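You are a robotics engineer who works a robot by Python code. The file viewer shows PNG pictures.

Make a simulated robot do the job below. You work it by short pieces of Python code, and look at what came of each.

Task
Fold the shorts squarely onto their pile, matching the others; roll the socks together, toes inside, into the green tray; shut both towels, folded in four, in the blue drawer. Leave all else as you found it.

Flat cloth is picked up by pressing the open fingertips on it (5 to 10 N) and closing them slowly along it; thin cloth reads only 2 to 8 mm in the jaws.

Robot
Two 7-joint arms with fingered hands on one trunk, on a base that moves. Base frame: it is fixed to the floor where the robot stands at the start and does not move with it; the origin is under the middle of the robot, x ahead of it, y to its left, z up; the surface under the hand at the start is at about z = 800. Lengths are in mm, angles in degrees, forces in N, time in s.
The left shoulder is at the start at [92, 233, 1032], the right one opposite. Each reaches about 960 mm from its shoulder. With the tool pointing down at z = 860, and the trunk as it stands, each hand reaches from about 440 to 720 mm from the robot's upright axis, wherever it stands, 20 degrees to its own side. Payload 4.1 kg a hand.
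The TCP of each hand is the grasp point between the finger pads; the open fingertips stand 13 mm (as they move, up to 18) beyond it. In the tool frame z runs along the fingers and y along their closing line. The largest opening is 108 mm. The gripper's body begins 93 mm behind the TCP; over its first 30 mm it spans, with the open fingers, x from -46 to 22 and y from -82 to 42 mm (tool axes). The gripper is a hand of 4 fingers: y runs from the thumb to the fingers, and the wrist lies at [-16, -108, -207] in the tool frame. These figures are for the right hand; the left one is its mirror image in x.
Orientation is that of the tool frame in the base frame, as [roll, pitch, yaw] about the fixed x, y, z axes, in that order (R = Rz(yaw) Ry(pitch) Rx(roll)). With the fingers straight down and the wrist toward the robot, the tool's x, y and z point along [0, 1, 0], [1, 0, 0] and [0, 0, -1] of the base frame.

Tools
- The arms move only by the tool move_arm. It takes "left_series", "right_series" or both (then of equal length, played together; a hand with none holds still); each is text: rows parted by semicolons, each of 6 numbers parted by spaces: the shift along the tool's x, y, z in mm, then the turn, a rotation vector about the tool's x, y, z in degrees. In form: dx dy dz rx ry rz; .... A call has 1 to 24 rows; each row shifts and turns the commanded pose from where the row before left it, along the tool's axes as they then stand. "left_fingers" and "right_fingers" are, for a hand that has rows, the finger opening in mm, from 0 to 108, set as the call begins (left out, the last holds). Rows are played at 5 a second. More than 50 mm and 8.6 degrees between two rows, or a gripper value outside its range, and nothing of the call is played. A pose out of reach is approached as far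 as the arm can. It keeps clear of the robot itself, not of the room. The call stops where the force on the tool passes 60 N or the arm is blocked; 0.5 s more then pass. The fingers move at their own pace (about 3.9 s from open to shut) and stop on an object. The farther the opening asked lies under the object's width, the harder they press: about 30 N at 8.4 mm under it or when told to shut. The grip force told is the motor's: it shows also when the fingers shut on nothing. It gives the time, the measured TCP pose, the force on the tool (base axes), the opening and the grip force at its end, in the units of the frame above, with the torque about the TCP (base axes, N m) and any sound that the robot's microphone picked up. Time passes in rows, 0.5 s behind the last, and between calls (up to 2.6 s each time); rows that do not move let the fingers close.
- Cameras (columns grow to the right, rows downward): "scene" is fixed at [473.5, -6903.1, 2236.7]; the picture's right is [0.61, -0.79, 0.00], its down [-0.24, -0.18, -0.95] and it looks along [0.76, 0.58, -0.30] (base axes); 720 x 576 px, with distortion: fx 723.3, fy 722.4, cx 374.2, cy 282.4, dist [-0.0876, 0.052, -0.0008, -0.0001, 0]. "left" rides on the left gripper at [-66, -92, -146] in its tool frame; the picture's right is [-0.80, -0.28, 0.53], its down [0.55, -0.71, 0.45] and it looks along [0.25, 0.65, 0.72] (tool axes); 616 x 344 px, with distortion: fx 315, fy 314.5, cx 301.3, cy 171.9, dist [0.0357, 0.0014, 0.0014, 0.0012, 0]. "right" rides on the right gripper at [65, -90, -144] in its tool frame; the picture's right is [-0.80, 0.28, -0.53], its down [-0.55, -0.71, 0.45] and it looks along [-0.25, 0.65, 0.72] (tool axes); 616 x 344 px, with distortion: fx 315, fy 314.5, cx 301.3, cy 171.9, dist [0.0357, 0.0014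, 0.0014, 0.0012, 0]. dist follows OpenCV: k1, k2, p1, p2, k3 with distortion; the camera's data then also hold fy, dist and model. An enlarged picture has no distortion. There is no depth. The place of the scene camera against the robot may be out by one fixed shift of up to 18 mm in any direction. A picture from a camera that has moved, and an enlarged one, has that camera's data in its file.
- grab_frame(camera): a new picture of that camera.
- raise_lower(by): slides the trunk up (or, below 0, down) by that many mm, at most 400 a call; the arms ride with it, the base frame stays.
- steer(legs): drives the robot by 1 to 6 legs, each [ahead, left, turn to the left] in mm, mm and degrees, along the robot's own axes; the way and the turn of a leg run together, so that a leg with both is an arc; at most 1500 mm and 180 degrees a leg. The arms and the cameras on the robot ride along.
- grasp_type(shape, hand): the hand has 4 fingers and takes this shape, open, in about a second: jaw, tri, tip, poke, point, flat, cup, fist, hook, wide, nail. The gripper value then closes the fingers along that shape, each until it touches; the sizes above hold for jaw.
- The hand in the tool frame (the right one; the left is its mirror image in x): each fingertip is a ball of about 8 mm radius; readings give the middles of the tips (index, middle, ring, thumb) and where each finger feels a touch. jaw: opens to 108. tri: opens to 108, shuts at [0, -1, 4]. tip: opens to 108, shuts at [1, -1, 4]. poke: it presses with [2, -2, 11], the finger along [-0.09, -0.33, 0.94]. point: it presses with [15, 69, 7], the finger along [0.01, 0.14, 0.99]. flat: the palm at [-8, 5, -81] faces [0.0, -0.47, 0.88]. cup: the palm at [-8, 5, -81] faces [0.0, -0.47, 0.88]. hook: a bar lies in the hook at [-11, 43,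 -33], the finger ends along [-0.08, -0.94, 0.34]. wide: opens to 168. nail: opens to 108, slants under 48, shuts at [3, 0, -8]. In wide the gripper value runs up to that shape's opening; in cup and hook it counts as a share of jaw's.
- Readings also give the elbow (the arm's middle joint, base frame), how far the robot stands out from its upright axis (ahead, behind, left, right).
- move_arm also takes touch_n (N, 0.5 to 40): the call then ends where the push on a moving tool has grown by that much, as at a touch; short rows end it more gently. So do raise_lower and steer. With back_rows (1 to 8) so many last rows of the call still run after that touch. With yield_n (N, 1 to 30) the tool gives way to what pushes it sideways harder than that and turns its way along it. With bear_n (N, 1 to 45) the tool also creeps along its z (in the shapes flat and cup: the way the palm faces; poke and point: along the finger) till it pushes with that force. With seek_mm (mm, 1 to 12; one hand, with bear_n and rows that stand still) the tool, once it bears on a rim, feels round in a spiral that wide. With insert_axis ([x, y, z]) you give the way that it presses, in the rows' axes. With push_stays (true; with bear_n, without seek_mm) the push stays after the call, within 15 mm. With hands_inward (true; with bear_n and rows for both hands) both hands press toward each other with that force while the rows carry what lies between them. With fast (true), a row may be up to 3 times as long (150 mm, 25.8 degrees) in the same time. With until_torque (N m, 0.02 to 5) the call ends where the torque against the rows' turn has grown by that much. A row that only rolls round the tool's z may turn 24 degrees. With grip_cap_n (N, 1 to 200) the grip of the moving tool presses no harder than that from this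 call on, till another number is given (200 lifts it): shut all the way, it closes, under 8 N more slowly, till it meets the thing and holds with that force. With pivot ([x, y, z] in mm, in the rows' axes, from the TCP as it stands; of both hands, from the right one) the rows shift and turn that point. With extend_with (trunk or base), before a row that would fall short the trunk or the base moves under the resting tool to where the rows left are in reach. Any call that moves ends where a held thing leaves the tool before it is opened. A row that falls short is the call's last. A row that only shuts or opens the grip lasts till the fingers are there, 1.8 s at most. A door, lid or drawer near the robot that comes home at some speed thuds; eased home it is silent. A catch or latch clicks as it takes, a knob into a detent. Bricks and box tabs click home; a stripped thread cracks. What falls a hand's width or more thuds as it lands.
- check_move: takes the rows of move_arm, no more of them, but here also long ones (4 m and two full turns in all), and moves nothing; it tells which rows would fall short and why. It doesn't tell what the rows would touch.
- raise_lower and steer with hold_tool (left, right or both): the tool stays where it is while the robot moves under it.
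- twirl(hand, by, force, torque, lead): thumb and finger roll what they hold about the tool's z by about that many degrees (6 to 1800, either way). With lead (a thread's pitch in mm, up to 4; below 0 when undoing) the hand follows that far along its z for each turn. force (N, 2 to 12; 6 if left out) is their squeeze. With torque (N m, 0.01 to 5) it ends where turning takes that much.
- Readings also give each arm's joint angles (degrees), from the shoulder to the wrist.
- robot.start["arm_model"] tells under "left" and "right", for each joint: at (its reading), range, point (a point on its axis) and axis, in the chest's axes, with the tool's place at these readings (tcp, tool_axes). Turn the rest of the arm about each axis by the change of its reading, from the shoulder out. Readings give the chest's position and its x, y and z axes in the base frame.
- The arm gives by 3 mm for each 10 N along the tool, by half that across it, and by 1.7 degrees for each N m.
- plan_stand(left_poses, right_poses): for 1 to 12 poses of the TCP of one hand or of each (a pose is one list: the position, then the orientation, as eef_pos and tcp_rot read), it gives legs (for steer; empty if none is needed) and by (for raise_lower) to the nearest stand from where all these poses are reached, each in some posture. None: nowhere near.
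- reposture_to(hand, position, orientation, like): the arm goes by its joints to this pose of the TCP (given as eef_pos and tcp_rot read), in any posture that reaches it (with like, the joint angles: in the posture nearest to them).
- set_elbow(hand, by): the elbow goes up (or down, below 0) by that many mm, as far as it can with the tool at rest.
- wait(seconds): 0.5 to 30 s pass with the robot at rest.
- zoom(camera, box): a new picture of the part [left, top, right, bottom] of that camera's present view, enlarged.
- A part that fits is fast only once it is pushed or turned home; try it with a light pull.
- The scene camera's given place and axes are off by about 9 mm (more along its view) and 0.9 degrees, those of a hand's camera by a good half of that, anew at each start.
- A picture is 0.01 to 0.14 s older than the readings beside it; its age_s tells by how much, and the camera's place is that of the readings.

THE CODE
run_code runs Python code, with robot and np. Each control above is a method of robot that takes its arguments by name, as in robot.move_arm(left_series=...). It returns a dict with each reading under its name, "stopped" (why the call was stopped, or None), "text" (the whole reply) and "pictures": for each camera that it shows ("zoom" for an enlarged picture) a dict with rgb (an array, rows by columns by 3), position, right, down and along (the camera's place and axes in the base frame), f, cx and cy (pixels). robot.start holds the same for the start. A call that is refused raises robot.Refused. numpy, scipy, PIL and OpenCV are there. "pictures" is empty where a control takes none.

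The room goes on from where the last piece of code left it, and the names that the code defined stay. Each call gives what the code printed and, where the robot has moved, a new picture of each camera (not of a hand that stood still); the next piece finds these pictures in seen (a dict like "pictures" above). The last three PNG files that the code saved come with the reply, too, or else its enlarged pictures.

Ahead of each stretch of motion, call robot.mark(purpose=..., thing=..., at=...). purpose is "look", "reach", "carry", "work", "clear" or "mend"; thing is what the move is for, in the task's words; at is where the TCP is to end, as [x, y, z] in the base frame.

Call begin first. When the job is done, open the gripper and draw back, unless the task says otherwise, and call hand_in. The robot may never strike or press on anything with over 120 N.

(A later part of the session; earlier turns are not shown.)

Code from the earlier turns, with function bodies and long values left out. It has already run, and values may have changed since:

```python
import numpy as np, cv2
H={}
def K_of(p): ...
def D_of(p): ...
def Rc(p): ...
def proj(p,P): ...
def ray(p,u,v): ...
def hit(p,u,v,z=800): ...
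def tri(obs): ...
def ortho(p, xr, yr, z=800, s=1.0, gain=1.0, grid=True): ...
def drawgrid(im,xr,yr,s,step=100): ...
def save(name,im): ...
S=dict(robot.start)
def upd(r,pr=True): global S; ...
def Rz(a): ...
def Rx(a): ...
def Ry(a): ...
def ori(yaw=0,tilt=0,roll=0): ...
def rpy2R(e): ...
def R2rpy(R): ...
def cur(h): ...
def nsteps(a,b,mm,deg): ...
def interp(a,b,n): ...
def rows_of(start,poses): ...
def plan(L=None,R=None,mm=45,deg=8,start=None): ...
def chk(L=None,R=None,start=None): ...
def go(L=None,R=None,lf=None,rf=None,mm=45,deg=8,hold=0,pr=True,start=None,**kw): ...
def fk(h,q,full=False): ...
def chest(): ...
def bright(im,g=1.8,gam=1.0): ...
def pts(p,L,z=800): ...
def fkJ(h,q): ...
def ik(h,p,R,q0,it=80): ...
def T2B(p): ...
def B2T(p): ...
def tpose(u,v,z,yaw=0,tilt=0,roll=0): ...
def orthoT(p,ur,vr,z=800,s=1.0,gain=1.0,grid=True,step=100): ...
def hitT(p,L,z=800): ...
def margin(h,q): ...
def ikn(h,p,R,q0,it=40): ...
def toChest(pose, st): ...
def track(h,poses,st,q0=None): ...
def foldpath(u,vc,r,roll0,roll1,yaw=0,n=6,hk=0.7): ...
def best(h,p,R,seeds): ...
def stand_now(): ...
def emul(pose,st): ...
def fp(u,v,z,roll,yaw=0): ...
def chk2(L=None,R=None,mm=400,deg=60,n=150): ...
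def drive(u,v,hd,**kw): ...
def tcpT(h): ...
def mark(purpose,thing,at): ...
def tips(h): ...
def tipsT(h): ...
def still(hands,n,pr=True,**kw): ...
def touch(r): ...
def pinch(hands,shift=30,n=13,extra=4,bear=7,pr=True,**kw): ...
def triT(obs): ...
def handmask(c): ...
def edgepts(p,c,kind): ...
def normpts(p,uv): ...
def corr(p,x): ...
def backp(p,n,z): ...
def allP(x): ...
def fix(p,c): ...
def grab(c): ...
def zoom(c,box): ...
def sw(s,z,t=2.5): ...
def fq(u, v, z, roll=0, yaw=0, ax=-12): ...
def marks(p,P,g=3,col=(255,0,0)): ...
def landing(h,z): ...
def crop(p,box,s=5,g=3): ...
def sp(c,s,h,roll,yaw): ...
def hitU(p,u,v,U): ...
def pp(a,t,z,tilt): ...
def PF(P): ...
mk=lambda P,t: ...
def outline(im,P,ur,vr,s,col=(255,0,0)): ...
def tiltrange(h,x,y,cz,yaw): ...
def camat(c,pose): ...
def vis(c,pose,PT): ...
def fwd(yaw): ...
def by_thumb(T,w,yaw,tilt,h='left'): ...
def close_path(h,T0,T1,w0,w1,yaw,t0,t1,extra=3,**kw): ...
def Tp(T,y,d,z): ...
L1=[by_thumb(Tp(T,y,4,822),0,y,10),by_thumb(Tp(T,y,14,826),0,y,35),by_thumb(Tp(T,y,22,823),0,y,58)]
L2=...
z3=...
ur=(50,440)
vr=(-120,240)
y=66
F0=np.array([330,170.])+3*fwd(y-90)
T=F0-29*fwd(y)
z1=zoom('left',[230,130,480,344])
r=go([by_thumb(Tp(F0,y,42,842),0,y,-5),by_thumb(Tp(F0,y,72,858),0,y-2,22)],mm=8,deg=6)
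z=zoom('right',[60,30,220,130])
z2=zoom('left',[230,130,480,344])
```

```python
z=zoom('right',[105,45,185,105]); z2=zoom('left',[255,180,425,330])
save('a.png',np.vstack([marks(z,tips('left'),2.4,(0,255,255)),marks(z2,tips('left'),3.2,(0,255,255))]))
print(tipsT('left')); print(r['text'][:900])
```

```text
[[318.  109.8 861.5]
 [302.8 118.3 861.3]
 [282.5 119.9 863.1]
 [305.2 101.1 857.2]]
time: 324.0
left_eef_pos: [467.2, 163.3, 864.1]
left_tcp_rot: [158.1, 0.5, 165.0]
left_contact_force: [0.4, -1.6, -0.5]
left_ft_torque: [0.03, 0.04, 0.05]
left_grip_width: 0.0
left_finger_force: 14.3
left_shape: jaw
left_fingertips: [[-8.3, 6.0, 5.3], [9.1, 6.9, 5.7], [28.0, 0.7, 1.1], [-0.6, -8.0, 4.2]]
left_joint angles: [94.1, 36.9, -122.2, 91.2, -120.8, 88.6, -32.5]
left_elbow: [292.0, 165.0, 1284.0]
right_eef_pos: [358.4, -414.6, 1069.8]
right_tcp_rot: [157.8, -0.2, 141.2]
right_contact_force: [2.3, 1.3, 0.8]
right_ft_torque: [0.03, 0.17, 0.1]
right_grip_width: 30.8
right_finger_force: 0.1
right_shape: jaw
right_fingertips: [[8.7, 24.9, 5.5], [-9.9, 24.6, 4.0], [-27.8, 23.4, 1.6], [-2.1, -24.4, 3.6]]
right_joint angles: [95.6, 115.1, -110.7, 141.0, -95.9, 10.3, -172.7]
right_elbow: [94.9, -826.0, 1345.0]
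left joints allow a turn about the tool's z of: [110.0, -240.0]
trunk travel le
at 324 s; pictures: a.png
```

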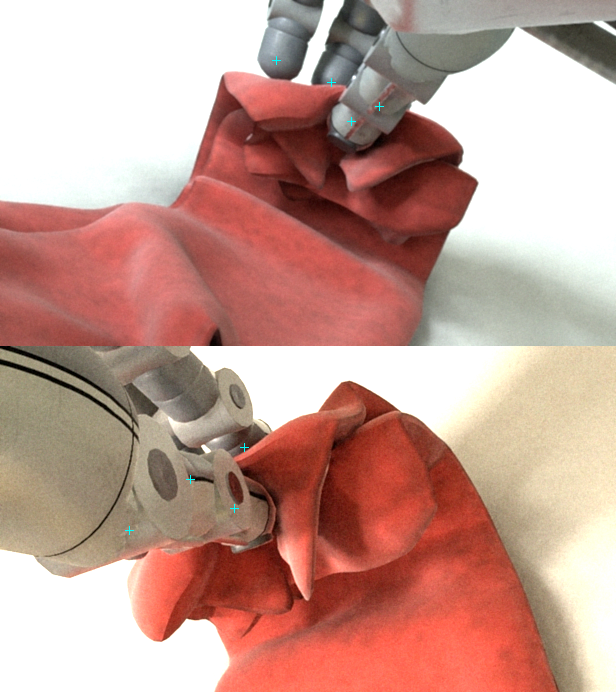

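```python
L1=[by_thumb(Tp(F0,y,104,852),0,y-4,42),by_thumb(Tp(F0,y,126,828),0,y-7,48)]
mark('work','the socks',L1[-1][0])
r=go(L1,mm=7,deg=5,pr=False)
z=zoom('right',[70,45,185,125]); z2=zoom('left',[230,150,450,344])
save('a.png',np.vstack([bright(z['rgb'],2.4),bright(z2['rgb'],3.4)]))
print(tipsT('left'))
```

```text
[[296.2  58.5 835.1]
 [279.8  68.8 836.2]
 [260.9  71.2 835.4]
 [284.2  53.9 827.5]]
at 327 s; pictures: scene, left, a.png
```

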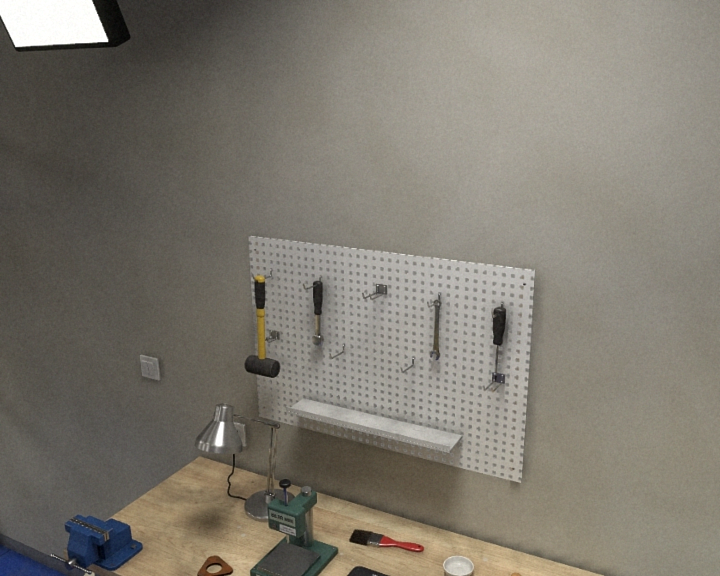

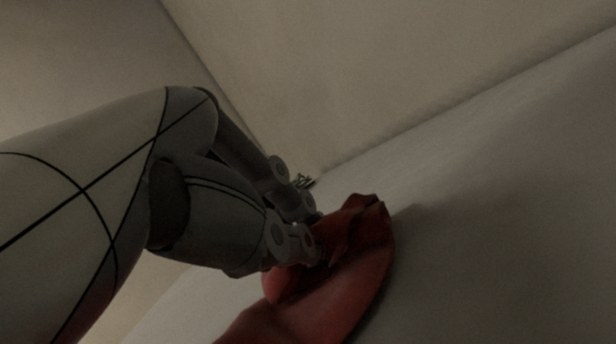

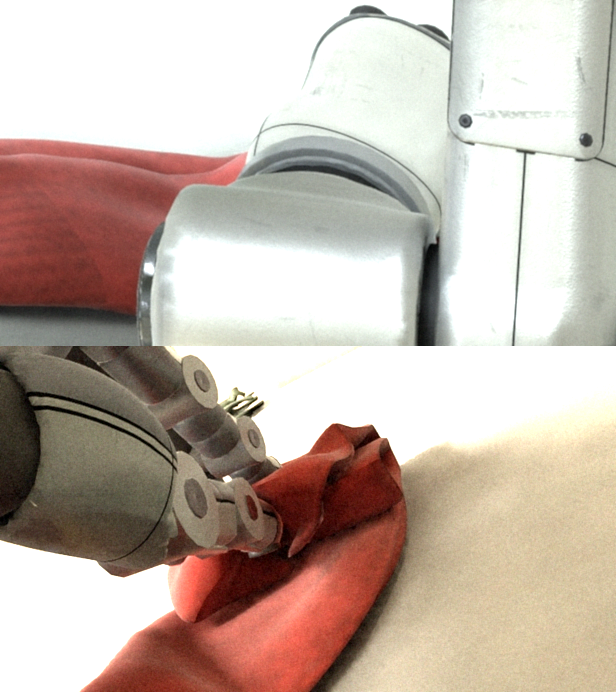

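```python
yy=y-7
r=go([by_thumb(Tp(F0,y,136,823),0,yy,48)],mm=5,pr=False)
mark('clear','the socks',by_thumb(Tp(F0,y,165,880),44,yy,-10)[0])
r=go([by_thumb(Tp(F0,y,165,825),26,yy,25),by_thumb(Tp(F0,y,170,860),44,yy-8,10),by_thumb(Tp(F0,y,150,910),44,yy-15,-18)],lf=44,mm=[5,12,20],deg=5)
z=zoom('right',[30,30,220,150]); z3=zoom('left',[250,100,560,344]); save('a.png',np.vstack([bright(z['rgb'],2.2),bright(z3['rgb'],2.8)]))
```

```text
t 331.8 stopped None
  left [465.8, 105.7, 904.4] [-162.0, 0.0, 144.9] F [2.0, -0.7, -2.1] w 45.1 gf 0.1 J [94.6, 56.5, -111.4, 91.4, -96.3, 60.0, -79.7]
  right [358.2, -413.9, 1069.8] [157.9, -0.2, 141.2] F [1.5, 0.7, 1.4] w 30.8 gf 0.0 J [95.6, 115.0, -110.7, 141.0, -95.8, 10.2, -172.9]
at 332 s; pictures: scene, left, a.png
```

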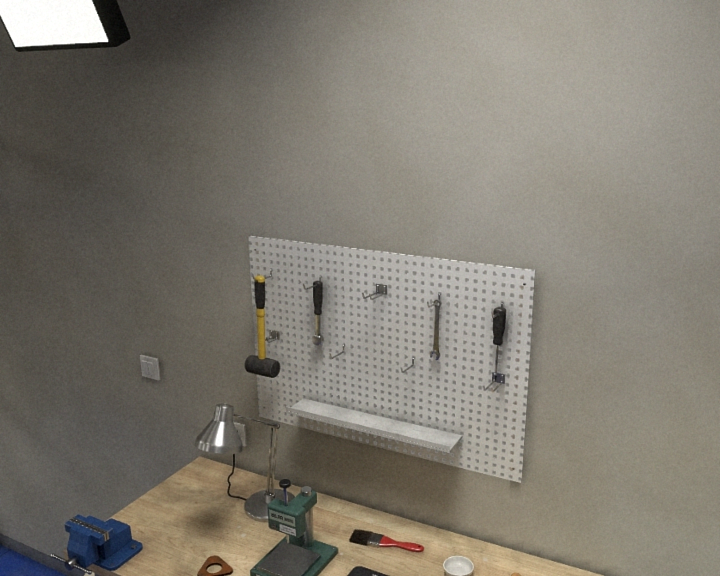

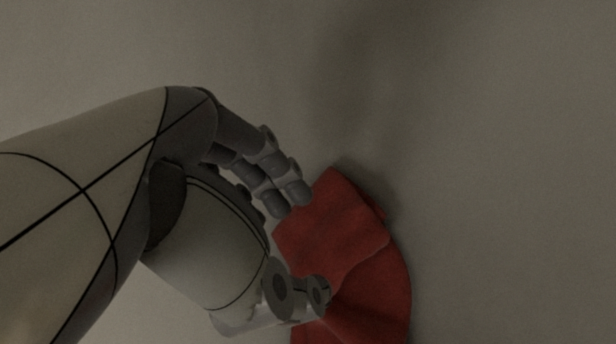

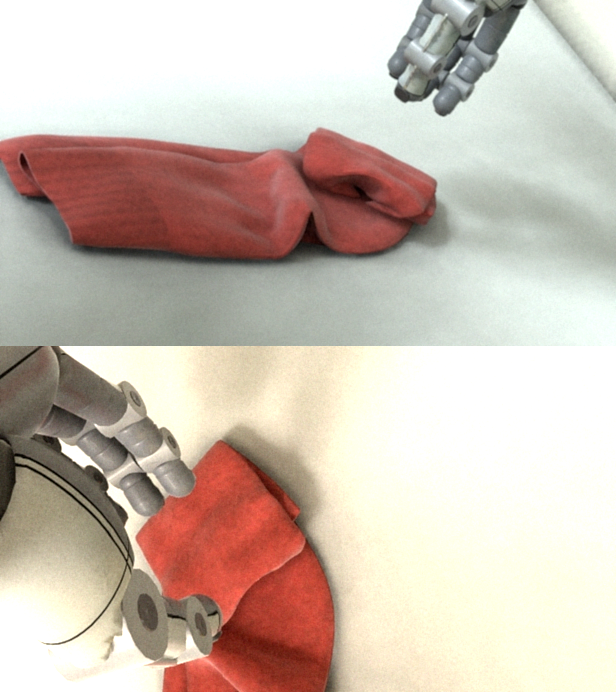

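```python
ur=(50,400); vr=(-100,170)
save('a.png',np.hstack([orthoT(z3,ur,vr,z=822,s=2,gain=2.6,step=50),orthoT(z,ur,vr,z=822,s=2,gain=2.2,step=50)]))
triT([(z3,221,95),(z,436,180)]); triT([(z3,137,188),(z,318,128)]); triT([(z3,305,195),(z,408,215)])
```

```text
[351.6  74.8 820.5] [array([ 0.9, -0.7]), array([-0.8, -0.5])]
[282.  121.1 813.7] [array([-1.4,  0.7]), array([1. , 1.3])]
[303.8  16.  823.1] [array([-3.2,  2.2]), array([2.6, 1.9])]
at 332 s; pictures: a.png
```

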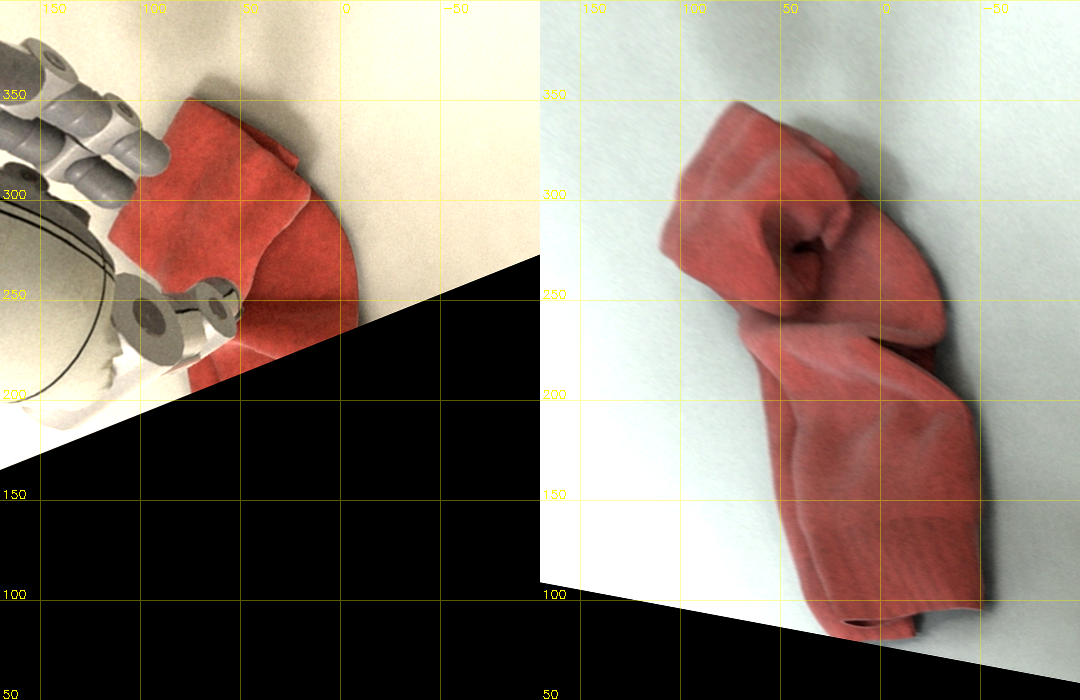

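```python
y=57; F0=np.array([316,96.])+3*fwd(y-90); T=F0-44*fwd(y)
Lm=[by_thumb([280,48,846],4,52,0),by_thumb([260,29,862],4,38,20)]
Le=[by_thumb([238,14,856],4,22,38),by_thumb([218,6,832],4,12,46)]
r=chk2([by_thumb([*T,821],46,y,-12),by_thumb([*T,821],4,y,-24)]+Lm+Le+[by_thumb([188,0,832],26,12,25)],n=200)
mark('work','the socks',Le[-1][0])
r=go([by_thumb([*T,866],46,y,-12),by_thumb([*T,820.5],46,y,-11)],lf=46,mm=[20,9],pr=False)
print(tipsT('left'),S['left_contact_force'])
z1=zoom('left',[230,130,480,344])
r=close_path('left',[*T,820.5],[*T,821],46,6,y,-11,-26,grip_cap_n=14)
print(tipsT('left'))
r=go(Lm,mm=8,deg=6)
z=zoom('right',[70,45,200,135]); z2=zoom('left',[230,130,480,344]); save('a.png',np.vstack([bright(z1['rgb'],2.8),bright(z['rgb'],2.2),bright(z2['rgb'],2.8)]))
```

```text
7 rows: every row is in reach
[[335.9 103.2 808.4]
 [321.8 113.4 808.1]
 [306.4 123.5 813. ]
 [293.4  57.5 821.7]] [0.6, -0.1, 2.0]
t 336.8 stopped None
  left [470.4, 123.3, 819.1] [-154.3, 0.0, 158.3] F [2.6, -0.1, -0.2] w 0.0 gf 14.1 J [83.4, 53.2, -109.9, 79.3, -89.8, 55.8, -78.5]
  right [358.1, -413.7, 1070.0] [157.9, -0.1, 141.1] F [2.0, 0.1, 1.2] w 30.8 gf 0.0 J [95.6, 115.1, -110.7, 141.0, -95.5, 10.3, -173.2]
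[[312.2  63.1 813.8]
 [295.9  73.8 811.6]
 [279.9  83.1 818.5]
 [293.7  53.7 823.2]]
t 339.8 stopped None
  left [443.1, 82.7, 868.0] [160.2, 0.5, 138.8] F [2.2, -2.1, -0.5] w 0.0 gf 13.9 J [98.5, 34.9, -124.3, 110.0, -135.1, 85.3, -30.1]
  right [358.4, -414.0, 1069.9] [157.9, -0.2, 141.2] F [0.1, 1.0, 1.7] w 30.8 gf 0.1 J [94.9, 115.0, -109.9, 141.0, -96.0, 10.3, -172.6]
at 341 s; pictures: scene, left, a.png
```

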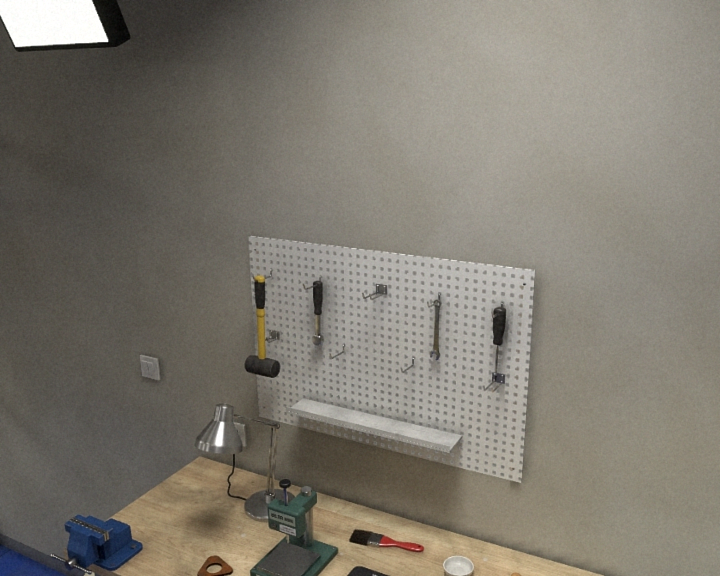

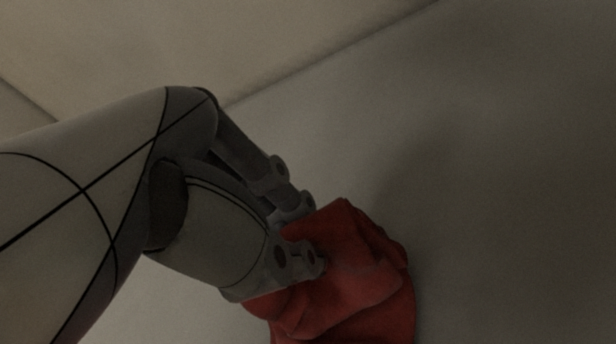

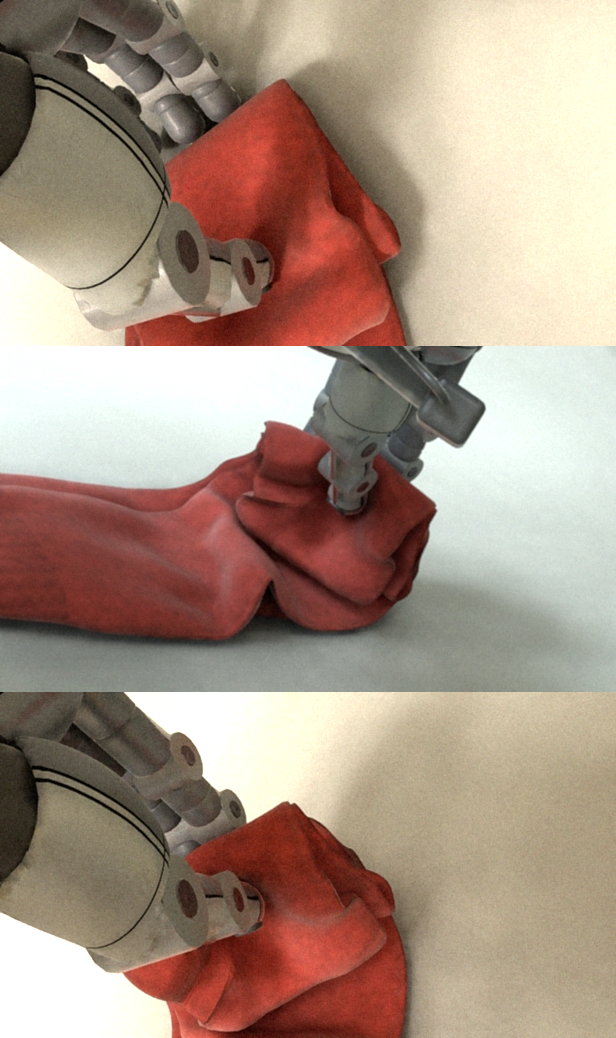

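```python
Le=[by_thumb([250,22,866],4,30,42),by_thumb([228,10,855],4,19,46),by_thumb([208,4,836],4,12,47)]
r=chk2(Le+[by_thumb([180,-2,836],26,12,25)],n=200)
mark('work','the socks',Le[-1][0])
r=go(Le,mm=7,deg=5)
z=zoom('right',[50,55,200,155]); z2=zoom('left',[230,150,450,344])
save('a.png',np.vstack([bright(z['rgb'],2.4),bright(z2['rgb'],3.4)]))
```

```text
4 rows: every row is in reach
t 344.2 stopped None
  left [395.0, 43.4, 845.3] [133.5, -0.6, 113.5] F [1.8, 0.2, -0.1] w 0.0 gf 14.1 J [92.3, 7.6, -146.6, 117.5, -154.9, 115.6, -3.8]
  right [358.3, -414.4, 1070.0] [157.9, -0.2, 141.2] F [1.3, -0.3, 0.8] w 30.8 gf 0.1 J [95.0, 114.9, -109.9, 141.0, -95.9, 10.3, -172.6]
at 345 s; pictures: scene, left, a.png
```

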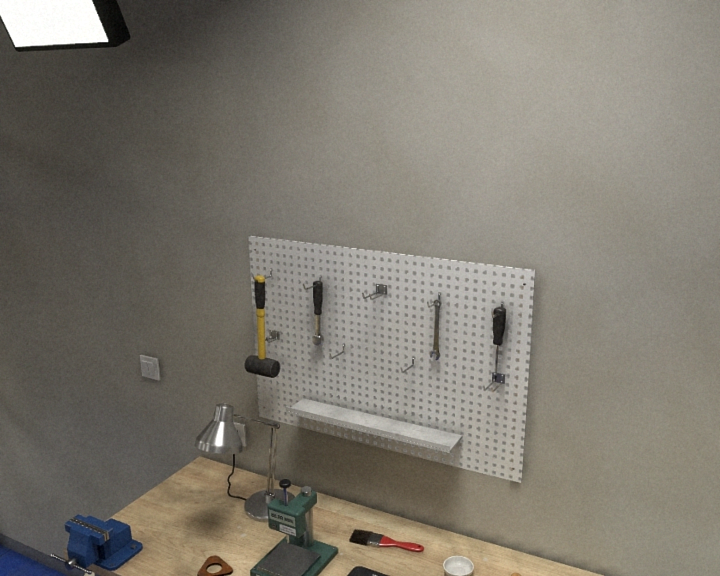

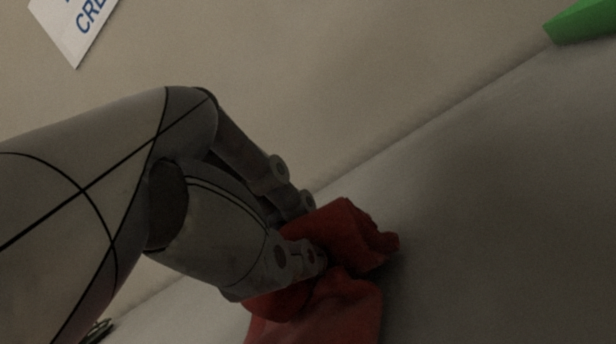

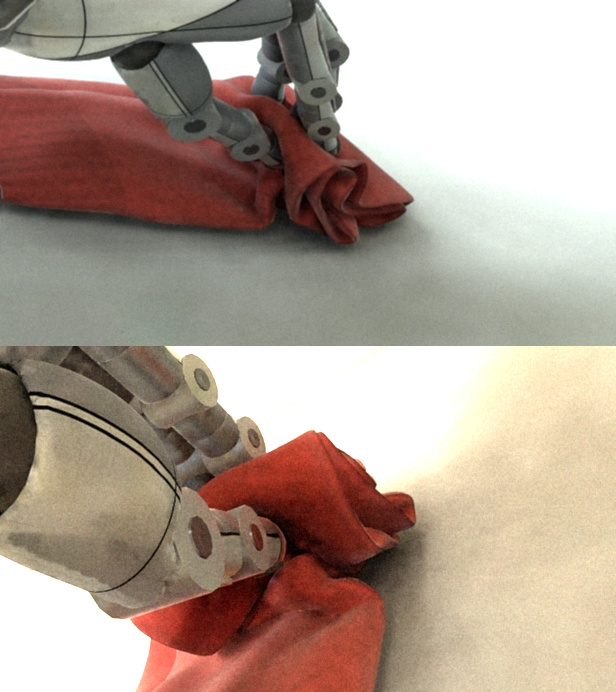

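```python
L1=[by_thumb([184,-1,833],4,12,46)]
L2=[by_thumb([155,-7,833],26,12,24),by_thumb([150,-8,872],46,10,8),by_thumb([170,-5,920],46,8,-18)]
r=chk2(L1+L2,n=200)
r=go(L1,mm=6,pr=False)
z1=zoom('right',[40,55,190,155])
mark('clear','the socks',L2[-1][0])
r=go(L2,lf=46,mm=[5,12,20],deg=5)
z=zoom('right',[20,50,180,160]); z3=zoom('left',[250,130,560,344]); save('a.png',np.vstack([bright(z1['rgb'],2.4),bright(z['rgb'],2.2),bright(z3['rgb'],2.8)]))
```

```text
4 rows: left hand would fall short: row 1 (row 1: joint 3, 6 at its end (1 is at the shoulder); short by 27.0 mm and 1.0 degrees; another posture of the arm reaches the last pose; with extend_with the robot l
t 350.0 stopped None
  left [384.2, 35.9, 913.9] [-161.9, 0.0, 108.7] F [0.2, -0.8, -2.8] w 46.2 gf 0.0 J [109.5, 53.1, -128.3, 110.4, -101.5, 40.8, -90.8]
  right [358.2, -413.8, 1069.8] [157.9, -0.2, 141.1] F [1.6, 1.4, 0.7] w 30.8 gf 0.0 J [94.8, 114.9, -110.0, 141.0, -96.0, 10.1, -172.7]
at 350 s; pictures: scene, left, a.png
```

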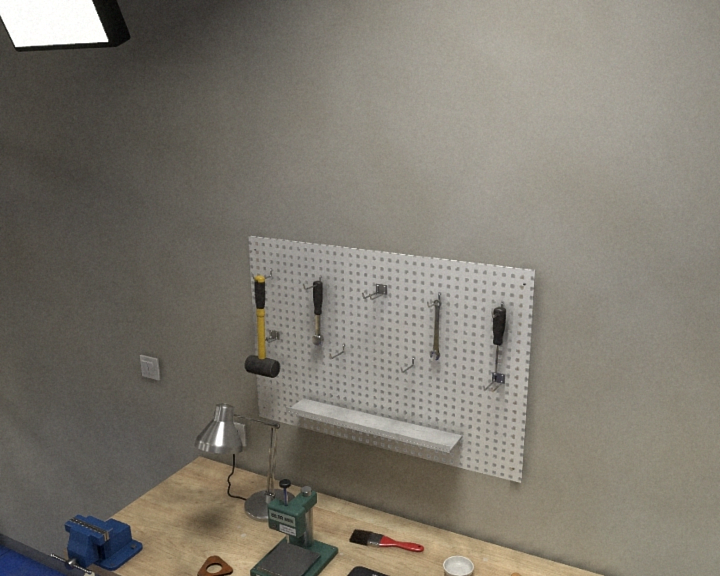

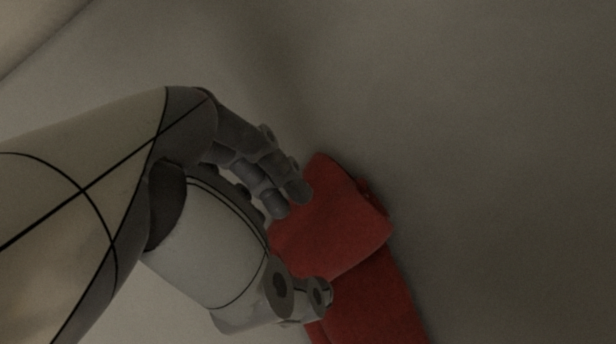

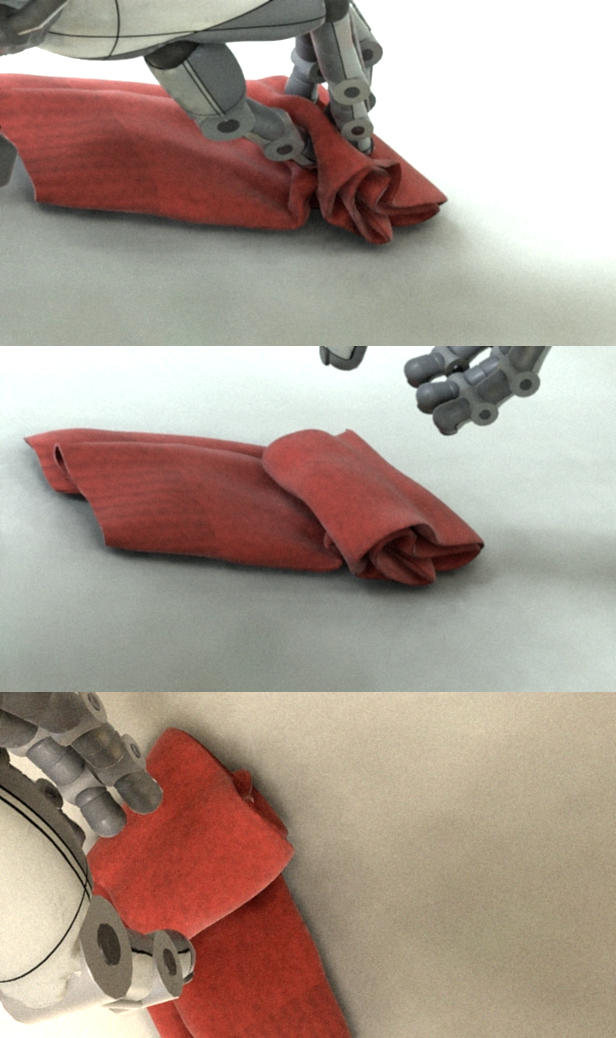

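```python
ur=(30,330); vr=(-110,120)
save('a.png',np.hstack([orthoT(z3,ur,vr,z=822,s=2.2,gain=2.6,step=50),orthoT(z,ur,vr,z=812,s=2.2,gain=2.2,step=50)]))
triT([(z3,170,35),(z,482,195)]); triT([(z3,293,160),(z,368,210)]); triT([(z3,245,85),(z,432,235)])
print(hitT(z,[(105,200),(24,92),(58,100),(55,145),(335,225)],804))
```

```text
[283.7  -7.5 821.8] [array([0. , 0.3]), array([0.5, 0.1])]
[196.7 -43.7 829. ] [array([ 0.7, -6.5]), array([-6. , -2.4])]
[244.6 -33.5 807.6] [array([ 0.2, -3.8]), array([-3.8, -1. ])]
[[ 95.3 -28.4 804. ]
 [ 80.2  47.5 804. ]
 [ 92.5  45.5 804. ]
 [ 84.4   8.7 804. ]
 [195.8 -29.5 804. ]]
at 350 s; pictures: a.png
```

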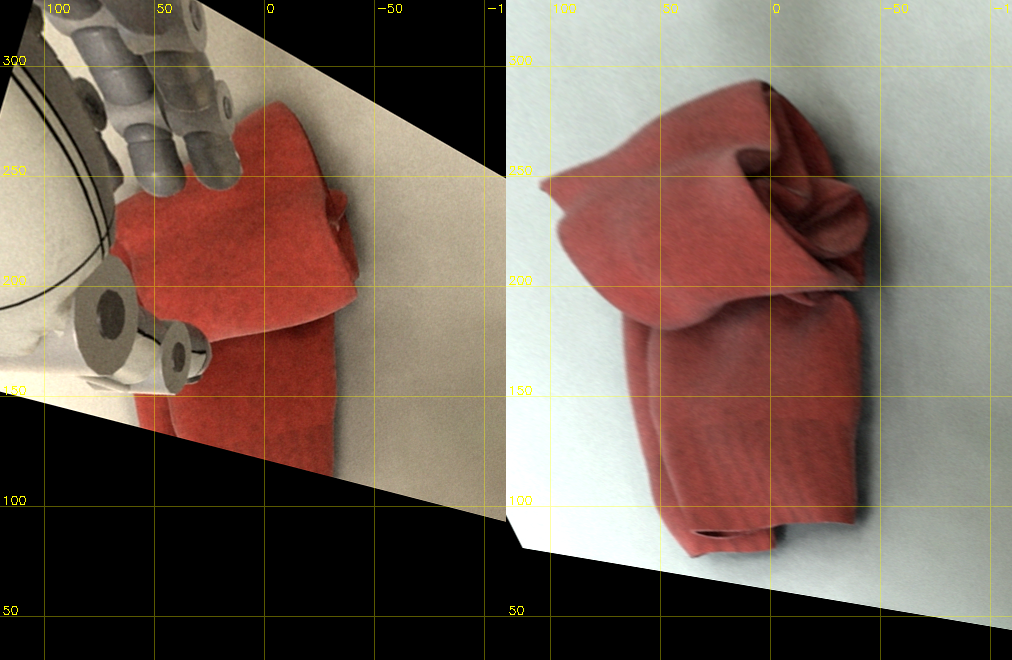

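```python
s=stand_now(); s2=(s[0]-130,s[1],s[2],s[3])
y=28; T=np.array([217,12.])
Ls=[by_thumb([*T,875],48,y,-18),by_thumb([*T,828],48,y,-18)]
Lm=[by_thumb([205,10,853],6,22,-8),by_thumb([185,7,874],6,14,18),by_thumb([168,6,876],6,8,36)]
Le=[by_thumb([140,5,864],6,5,40),by_thumb([112,5,840],6,4,40)]
Lr=[by_thumb([80,3,840],28,4,20),by_thumb([75,3,880],50,4,5)]
r=chk2([emul(p,s2) for p in Ls+[by_thumb([*T,828],6,y,-33)]+Lm+Le+Lr],n=200)
if 'every row is in reach' in r['text']:
    mark('work','the socks',Le[-1][0])
    r=drive(*s2[:3])
    r=go(Ls,lf=48,mm=[25,9],pr=False)
    print(tipsT('left'),S['left_contact_force'])
    z1=zoom('left',[230,130,480,344])
    r=close_path('left',[*T,828],[*T,827],48,8,y,-18,-33,grip_cap_n=14)
    print(tipsT('left'))
    r=go(Lm,mm=8,deg=6)
    z=zoom('right',[40,30,190,130]); z2=zoom('left',[230,130,480,344]); save('a.png',np.vstack([bright(z1['rgb'],2.8),bright(z['rgb'],2.2),bright(z2['rgb'],2.8)]))
```

```text
10 rows: left hand would fall short: row 7, 8, 9 (row 7: joint 3, 5 at its end (1 is at the shoulder); short by 10.0 mm and 2.0 degrees; another posture of the arm reaches the last pose; with extend_with the r
at 350 s; pictures: scene
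```

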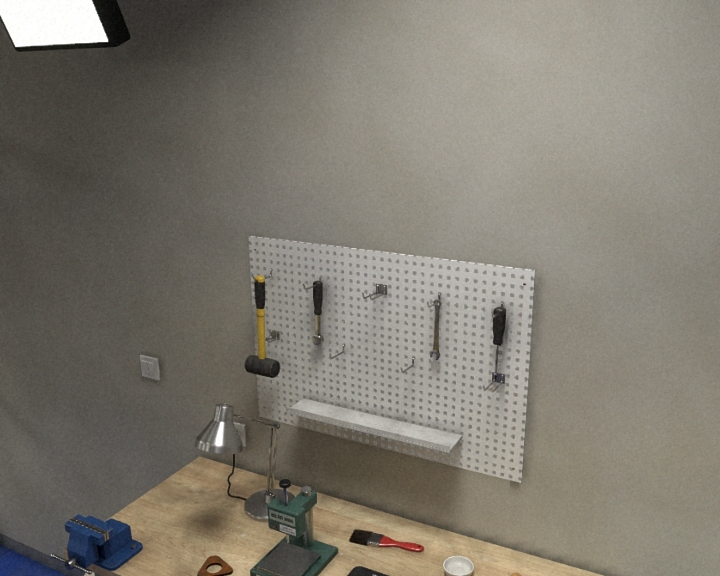

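```python
ok=None
for s2 in[(-440,-20,-18,s[3]),(-430,60,-25,s[3]),(-440,-100,-15,s[3])]:
    r=chk2([emul(p,s2) for p in Ls+[by_thumb([*T,828],6,y,-33)]+Lm+Le+Lr],n=120)
    if 'every row is in reach' in r['text']: ok=s2; break
if ok:
    mark('work','the socks',Le[-1][0])
    r=drive(*s2[:3])
    r=go(Ls,lf=48,mm=[25,9],pr=False)
    print(tipsT('left'),S['left_contact_force'])
    z1=zoom('left',[230,130,480,344])
    r=close_path('left',[*T,828],[*T,827],48,8,y,-18,-33,grip_cap_n=14)
    print(tipsT('left'))
    r=go(Lm,mm=8,deg=6)
    def zoomat(c,PT,w=70):
        p=camat(c,cur(c)); u,v=proj(p,T2B(PT))[0]; u=float(np.clip(u,w,616-w)); hh=w*0.56; v=float(np.clip(v,hh,344-hh))
        return zoom(c,[int(u-w),int(v-hh),int(u+w),int(v+hh)])
    z=zoomat('right',[165,6,830]); z2=zoom('left',[230,130,480,344]); save('a.png',np.vstack([bright(z1['rgb'],2.8),bright(z['rgb'],2.2),bright(z2['rgb'],2.8)]))
```

```text
10 rows: every row is in reach
drive None [-440.2  -13.6  -18.4 1221.5]
[[274.1  31.2 809.4]
 [266.2  47.9 808.6]
 [259.4  64.1 812.1]
 [215.7  13.1 828.9]] [1.0, 0.1, 1.0]
t 357.7 stopped None
  left [407.2, 59.3, 823.6] [-147.0, 0.3, 129.3] F [1.6, -0.5, 0.0] w 0.0 gf 14.0 J [86.0, 51.8, -116.9, 75.8, -74.2, 49.5, -99.0]
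  right [135.7, -397.9, 1070.0] [157.9, -0.1, 122.5] F [1.0, 0.5, 2.1] w 30.8 gf 0.0 J [94.8, 115.0, -110.0, 141.0, -96.2, 10.1, -172.5]
[[233.2   6.7 817.7]
 [225.   24.6 815.2]
 [215.8  41.  822.4]
 [211.8   8.8 829.5]]
t 361.3 stopped None
  left [355.9, 37.8, 885.0] [144.3, -0.2, 108.5] F [1.3, 0.5, 0.4] w 0.0 gf 14.3 J [100.1, 23.2, -134.2, 117.7, -146.1, 100.2, -16.9]
  right [135.6, -398.9, 1069.8] [157.8, -0.1, 122.5] F [1.6, 1.1, 0.4] w 30.8 gf 0.1 J [94.9, 114.8, -110.0, 141.0, -97.0, 10.2, -171.7]
at 362 s; pictures: scene, right, left, a.png
```

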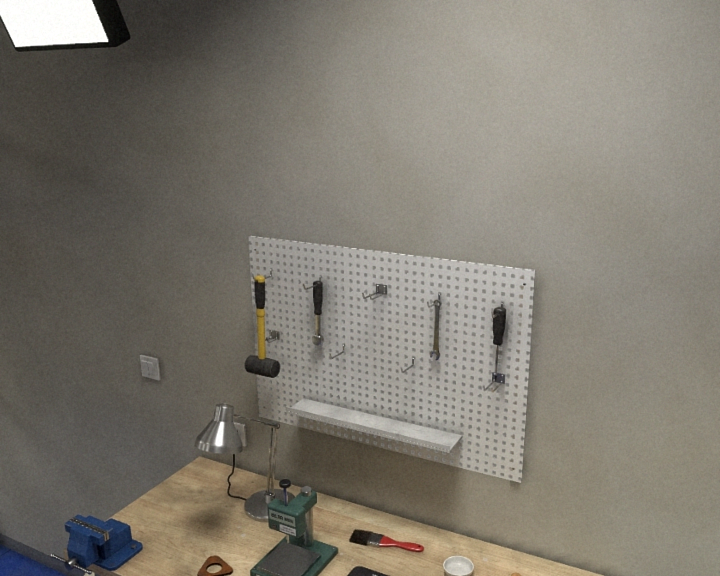

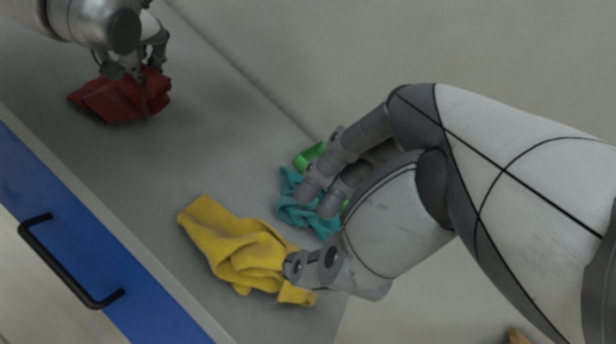

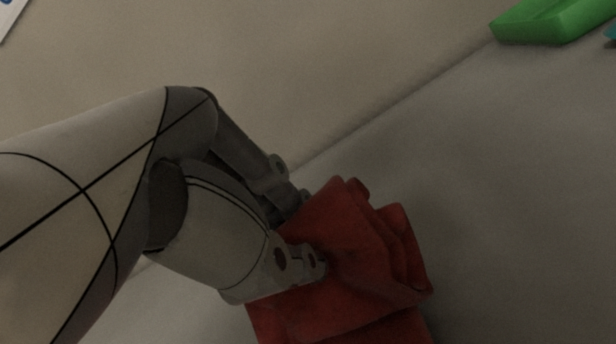

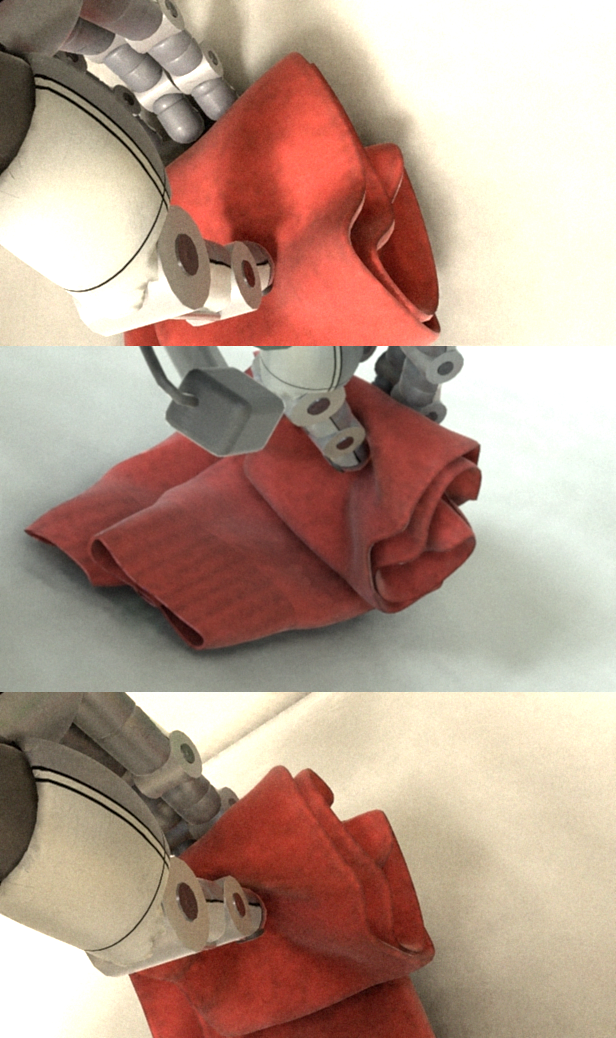

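```python
H['r22']=grab('right')
print(hitT(z,[(197,300),(27,187),(95,197),(380,265)],804))
mark('work','the socks',Le[-1][0])
r=go(Le,mm=7,deg=5,pr=False); print(tipsT('left'))
z1=zoomat('right',[125,6,825])
save('a.png',bright(z1['rgb'],2.4))
```

```text
[[ 94.7 -31.  804. ]
 [ 73.8  35.8 804. ]
 [ 95.   28.6 804. ]
 [189.6 -24.2 804. ]]
[[127.5  -5.3 848.3]
 [127.7  13.2 847.1]
 [118.9  31.  849.5]
 [109.8   3.1 834. ]]
at 365 s; pictures: scene, left, a.png
```

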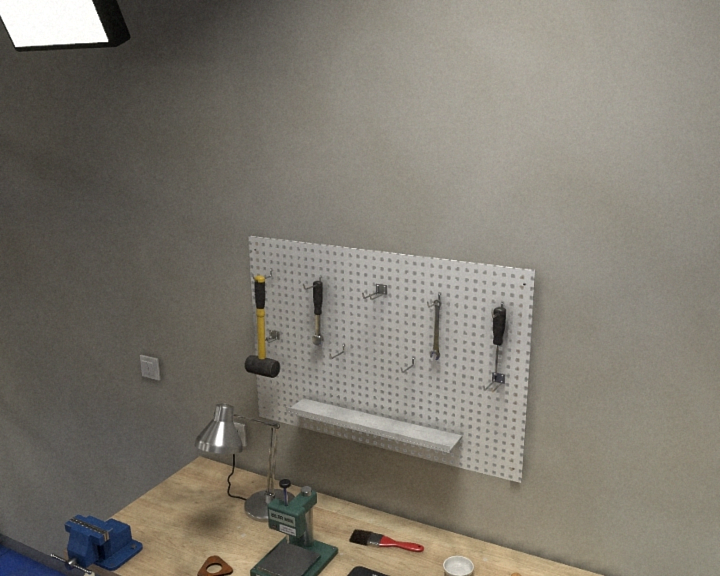

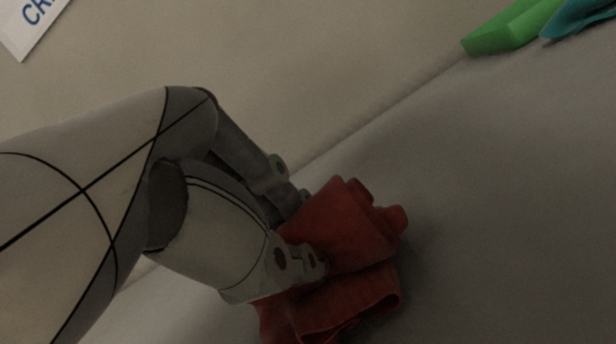

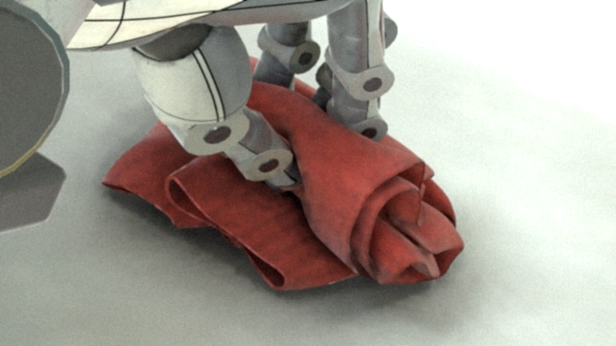

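```python
L1=[by_thumb([100,4,836],6,4,42)]
Lr=[by_thumb([68,3,838],28,4,20),by_thumb([62,3,882],56,4,5),by_thumb([85,5,925],70,4,-18)]
r=chk2(L1+Lr,n=120)
r=go(L1,mm=6,pr=False)
mark('clear','the socks',Lr[-1][0])
r=go(Lr,lf=70,mm=[5,12,20],deg=5)
z=zoomat('right',[120,6,820],60); z3=zoom('left',[250,130,560,344])
ur=(20,240); vr=(-100,110)
save('a.png',np.vstack([bright(z['rgb'],2.3),bright(z3['rgb'],2.8)]))
save('b.png',np.hstack([orthoT(z3,ur,vr,z=825,s=2.2,gain=2.6,step=50),orthoT(z,ur,vr,z=815,s=2.2,gain=2.2,step=50)]))
```

```text
4 rows: every row is in reach
t 369.4 stopped None
  left [309.8, 29.7, 914.8] [-162.3, 0.0, 105.2] F [1.6, -0.6, -2.8] w 68.9 gf 0.0 J [107.4, 54.5, -125.1, 110.1, -101.9, 48.2, -77.9]
  right [135.7, -398.2, 1069.9] [157.9, -0.2, 122.6] F [0.4, -1.0, 3.0] w 30.8 gf 0.0 J [94.8, 114.9, -110.0, 141.0, -96.1, 10.1, -172.6]
at 369 s; pictures: scene, left, a.png, b.png
```

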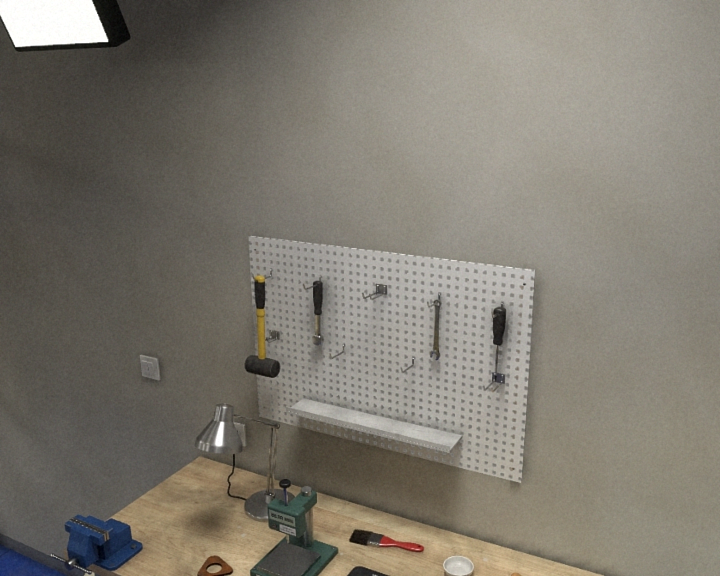

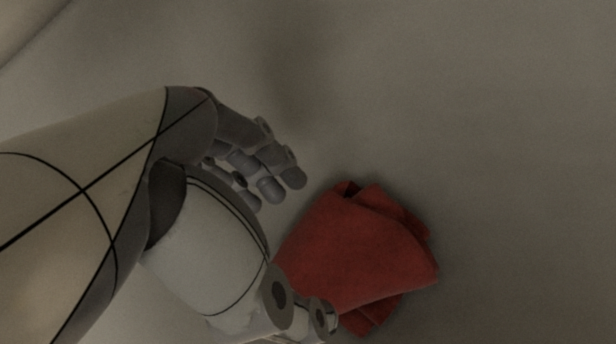

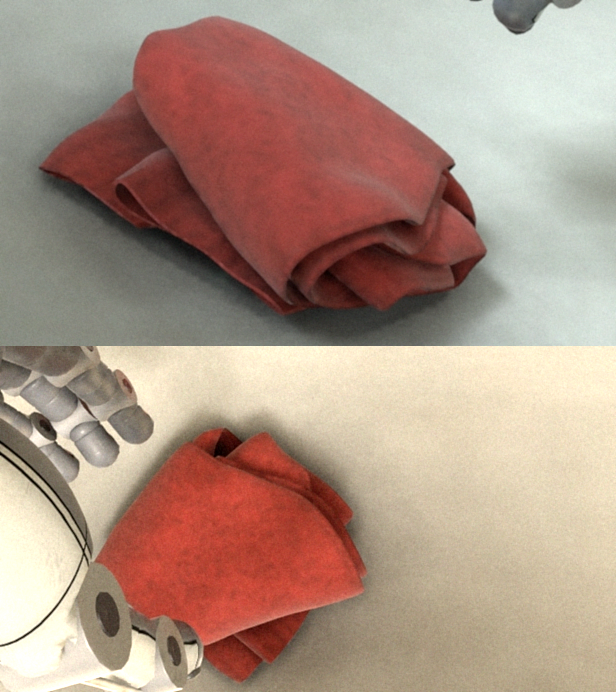

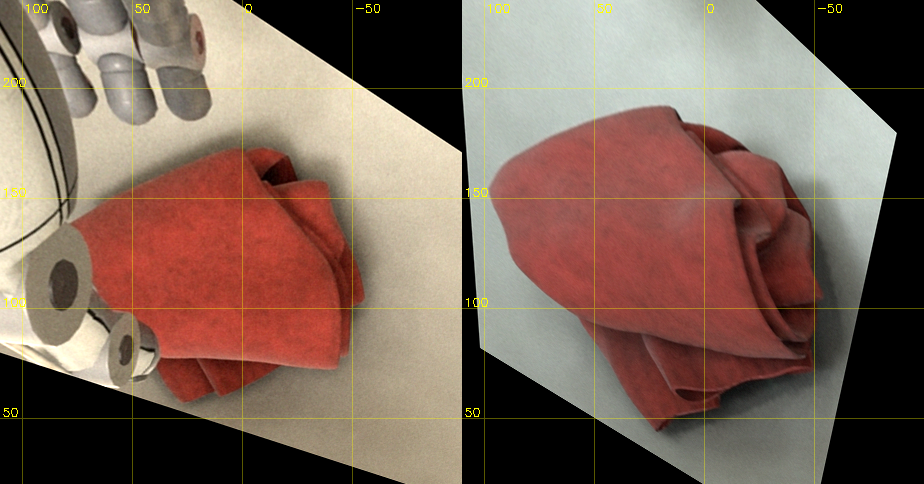

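```python
print('far left',end=' '); a1=triT([(H['l1'],389,124),(H['r1'],161,53),(H['r19'],374,4)])
print('far right',end=' '); a2=triT([(H['l1'],483,42),(H['r1'],262,108),(H['r3'],474,66)])
print('near left',end=' '); a3=triT([(H['l1'],469,190),(H['r1'],109,124),(H['r3'],343,53),(H['r19'],303,35)])
print('near right',end=' '); a4=triT([(H['l1'],599,84),(H['r1'],241,179)])
```

```text
far left [ 694.5 -261.6  837.8] [array([0.4, 1.8]), array([-0.9, -0.4]), array([2.3, 0.4])]
far right [ 694.7 -502.4  835.6] [array([ 0., -0.]), array([ 0.2, -0.1]), array([-0.3,  0. ])]
near left [ 483.6 -258.4  827.1] [array([0.7, 2.1]), array([0.3, 2.8]), array([ 1.1, -1.8]), array([ 1.6, -1. ])]
near right [ 484.7 -501.4  834.8] [array([-0.1, -0.4]), array([-0.2,  0.2])]
at 369 s; pictures: none, as the robot has not moved
```

```python
for z in(0,400,800,900): print(z,hitT(H['r19'],[(392,302),(535,328),(368,343),(412,343)],z).round().tolist(),hitT(H['r3'],[(338,315),(372,310),(360,343)],z).round().tolist(),hitT(H['r0'],[(398,285),(400,343)],z).round().tolist(),hitT(H['r1'],[(303,265)],z).round().tolist())
save('a.png',np.hstack([crop(H['r19'],(330,240,580,344),2.4,1.8),crop(H['r3'],(310,240,550,344),2.4,1.5)]))
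save('b.png',np.hstack([crop(H['r0'],(300,230,540,344),2.4,1.8),crop(H['r1'],(230,220,550,334),2.4,1.6)[:274]]))
```

```text
0 [[808.0, -1259.0, 0.0], [1517.0, -2037.0, 0.0], [589.0, -1290.0, 0.0], [774.0, -1462.0, 0.0]] [[-34.0, -1183.0, -0.0], [94.0, -1321.0, 0.0], [-70.0, -1379.0, 0.0]] [[604.0, -1401.0, 0.0], [384.0, -1392.0, 0.0]] [[703.0, -1141.0, 0.0]]
400 [[571.0, -1004.0, 400.0], [1058.0, -1537.0, 400.0], [421.0, -1025.0, 400.0], [548.0, -1143.0, 400.0]] [[11.0, -917.0, 400.0], [105.0, -1016.0, 400.0], [-14.0, -1059.0, 400.0]] [[415.0, -980.0, 400.0], [285.0, -975.0, 400.0]] [[538.0, -914.0, 400.0]]
800 [[334.0, -748.0, 800.0], [598.0, -1038.0, 800.0], [253.0, -760.0, 800.0], [322.0, -824.0, 800.0]] [[57.0, -650.0, 800.0], [115.0, -712.0, 800.0], [41.0, -739.0, 800.0]] [[226.0, -560.0, 800.0], [186.0, -558.0, 800.0]] [[373.0, -688.0, 800.0]]
900 [[275.0, -685.0, 900.0], [483.0, -913.0, 900.0], [211.0, -694.0, 900.0], [265.0, -744.0, 900.0]] [[69.0, -584.0, 900.0], [118.0, -636.0, 900.0], [55.0, -659.0, 900.0]] [[179.0, -454.0, 900.0], [161.0, -454.0, 900.0]] [[331.0, -631.0, 900.0]]
at 369 s; pictures: a.png, b.png
```

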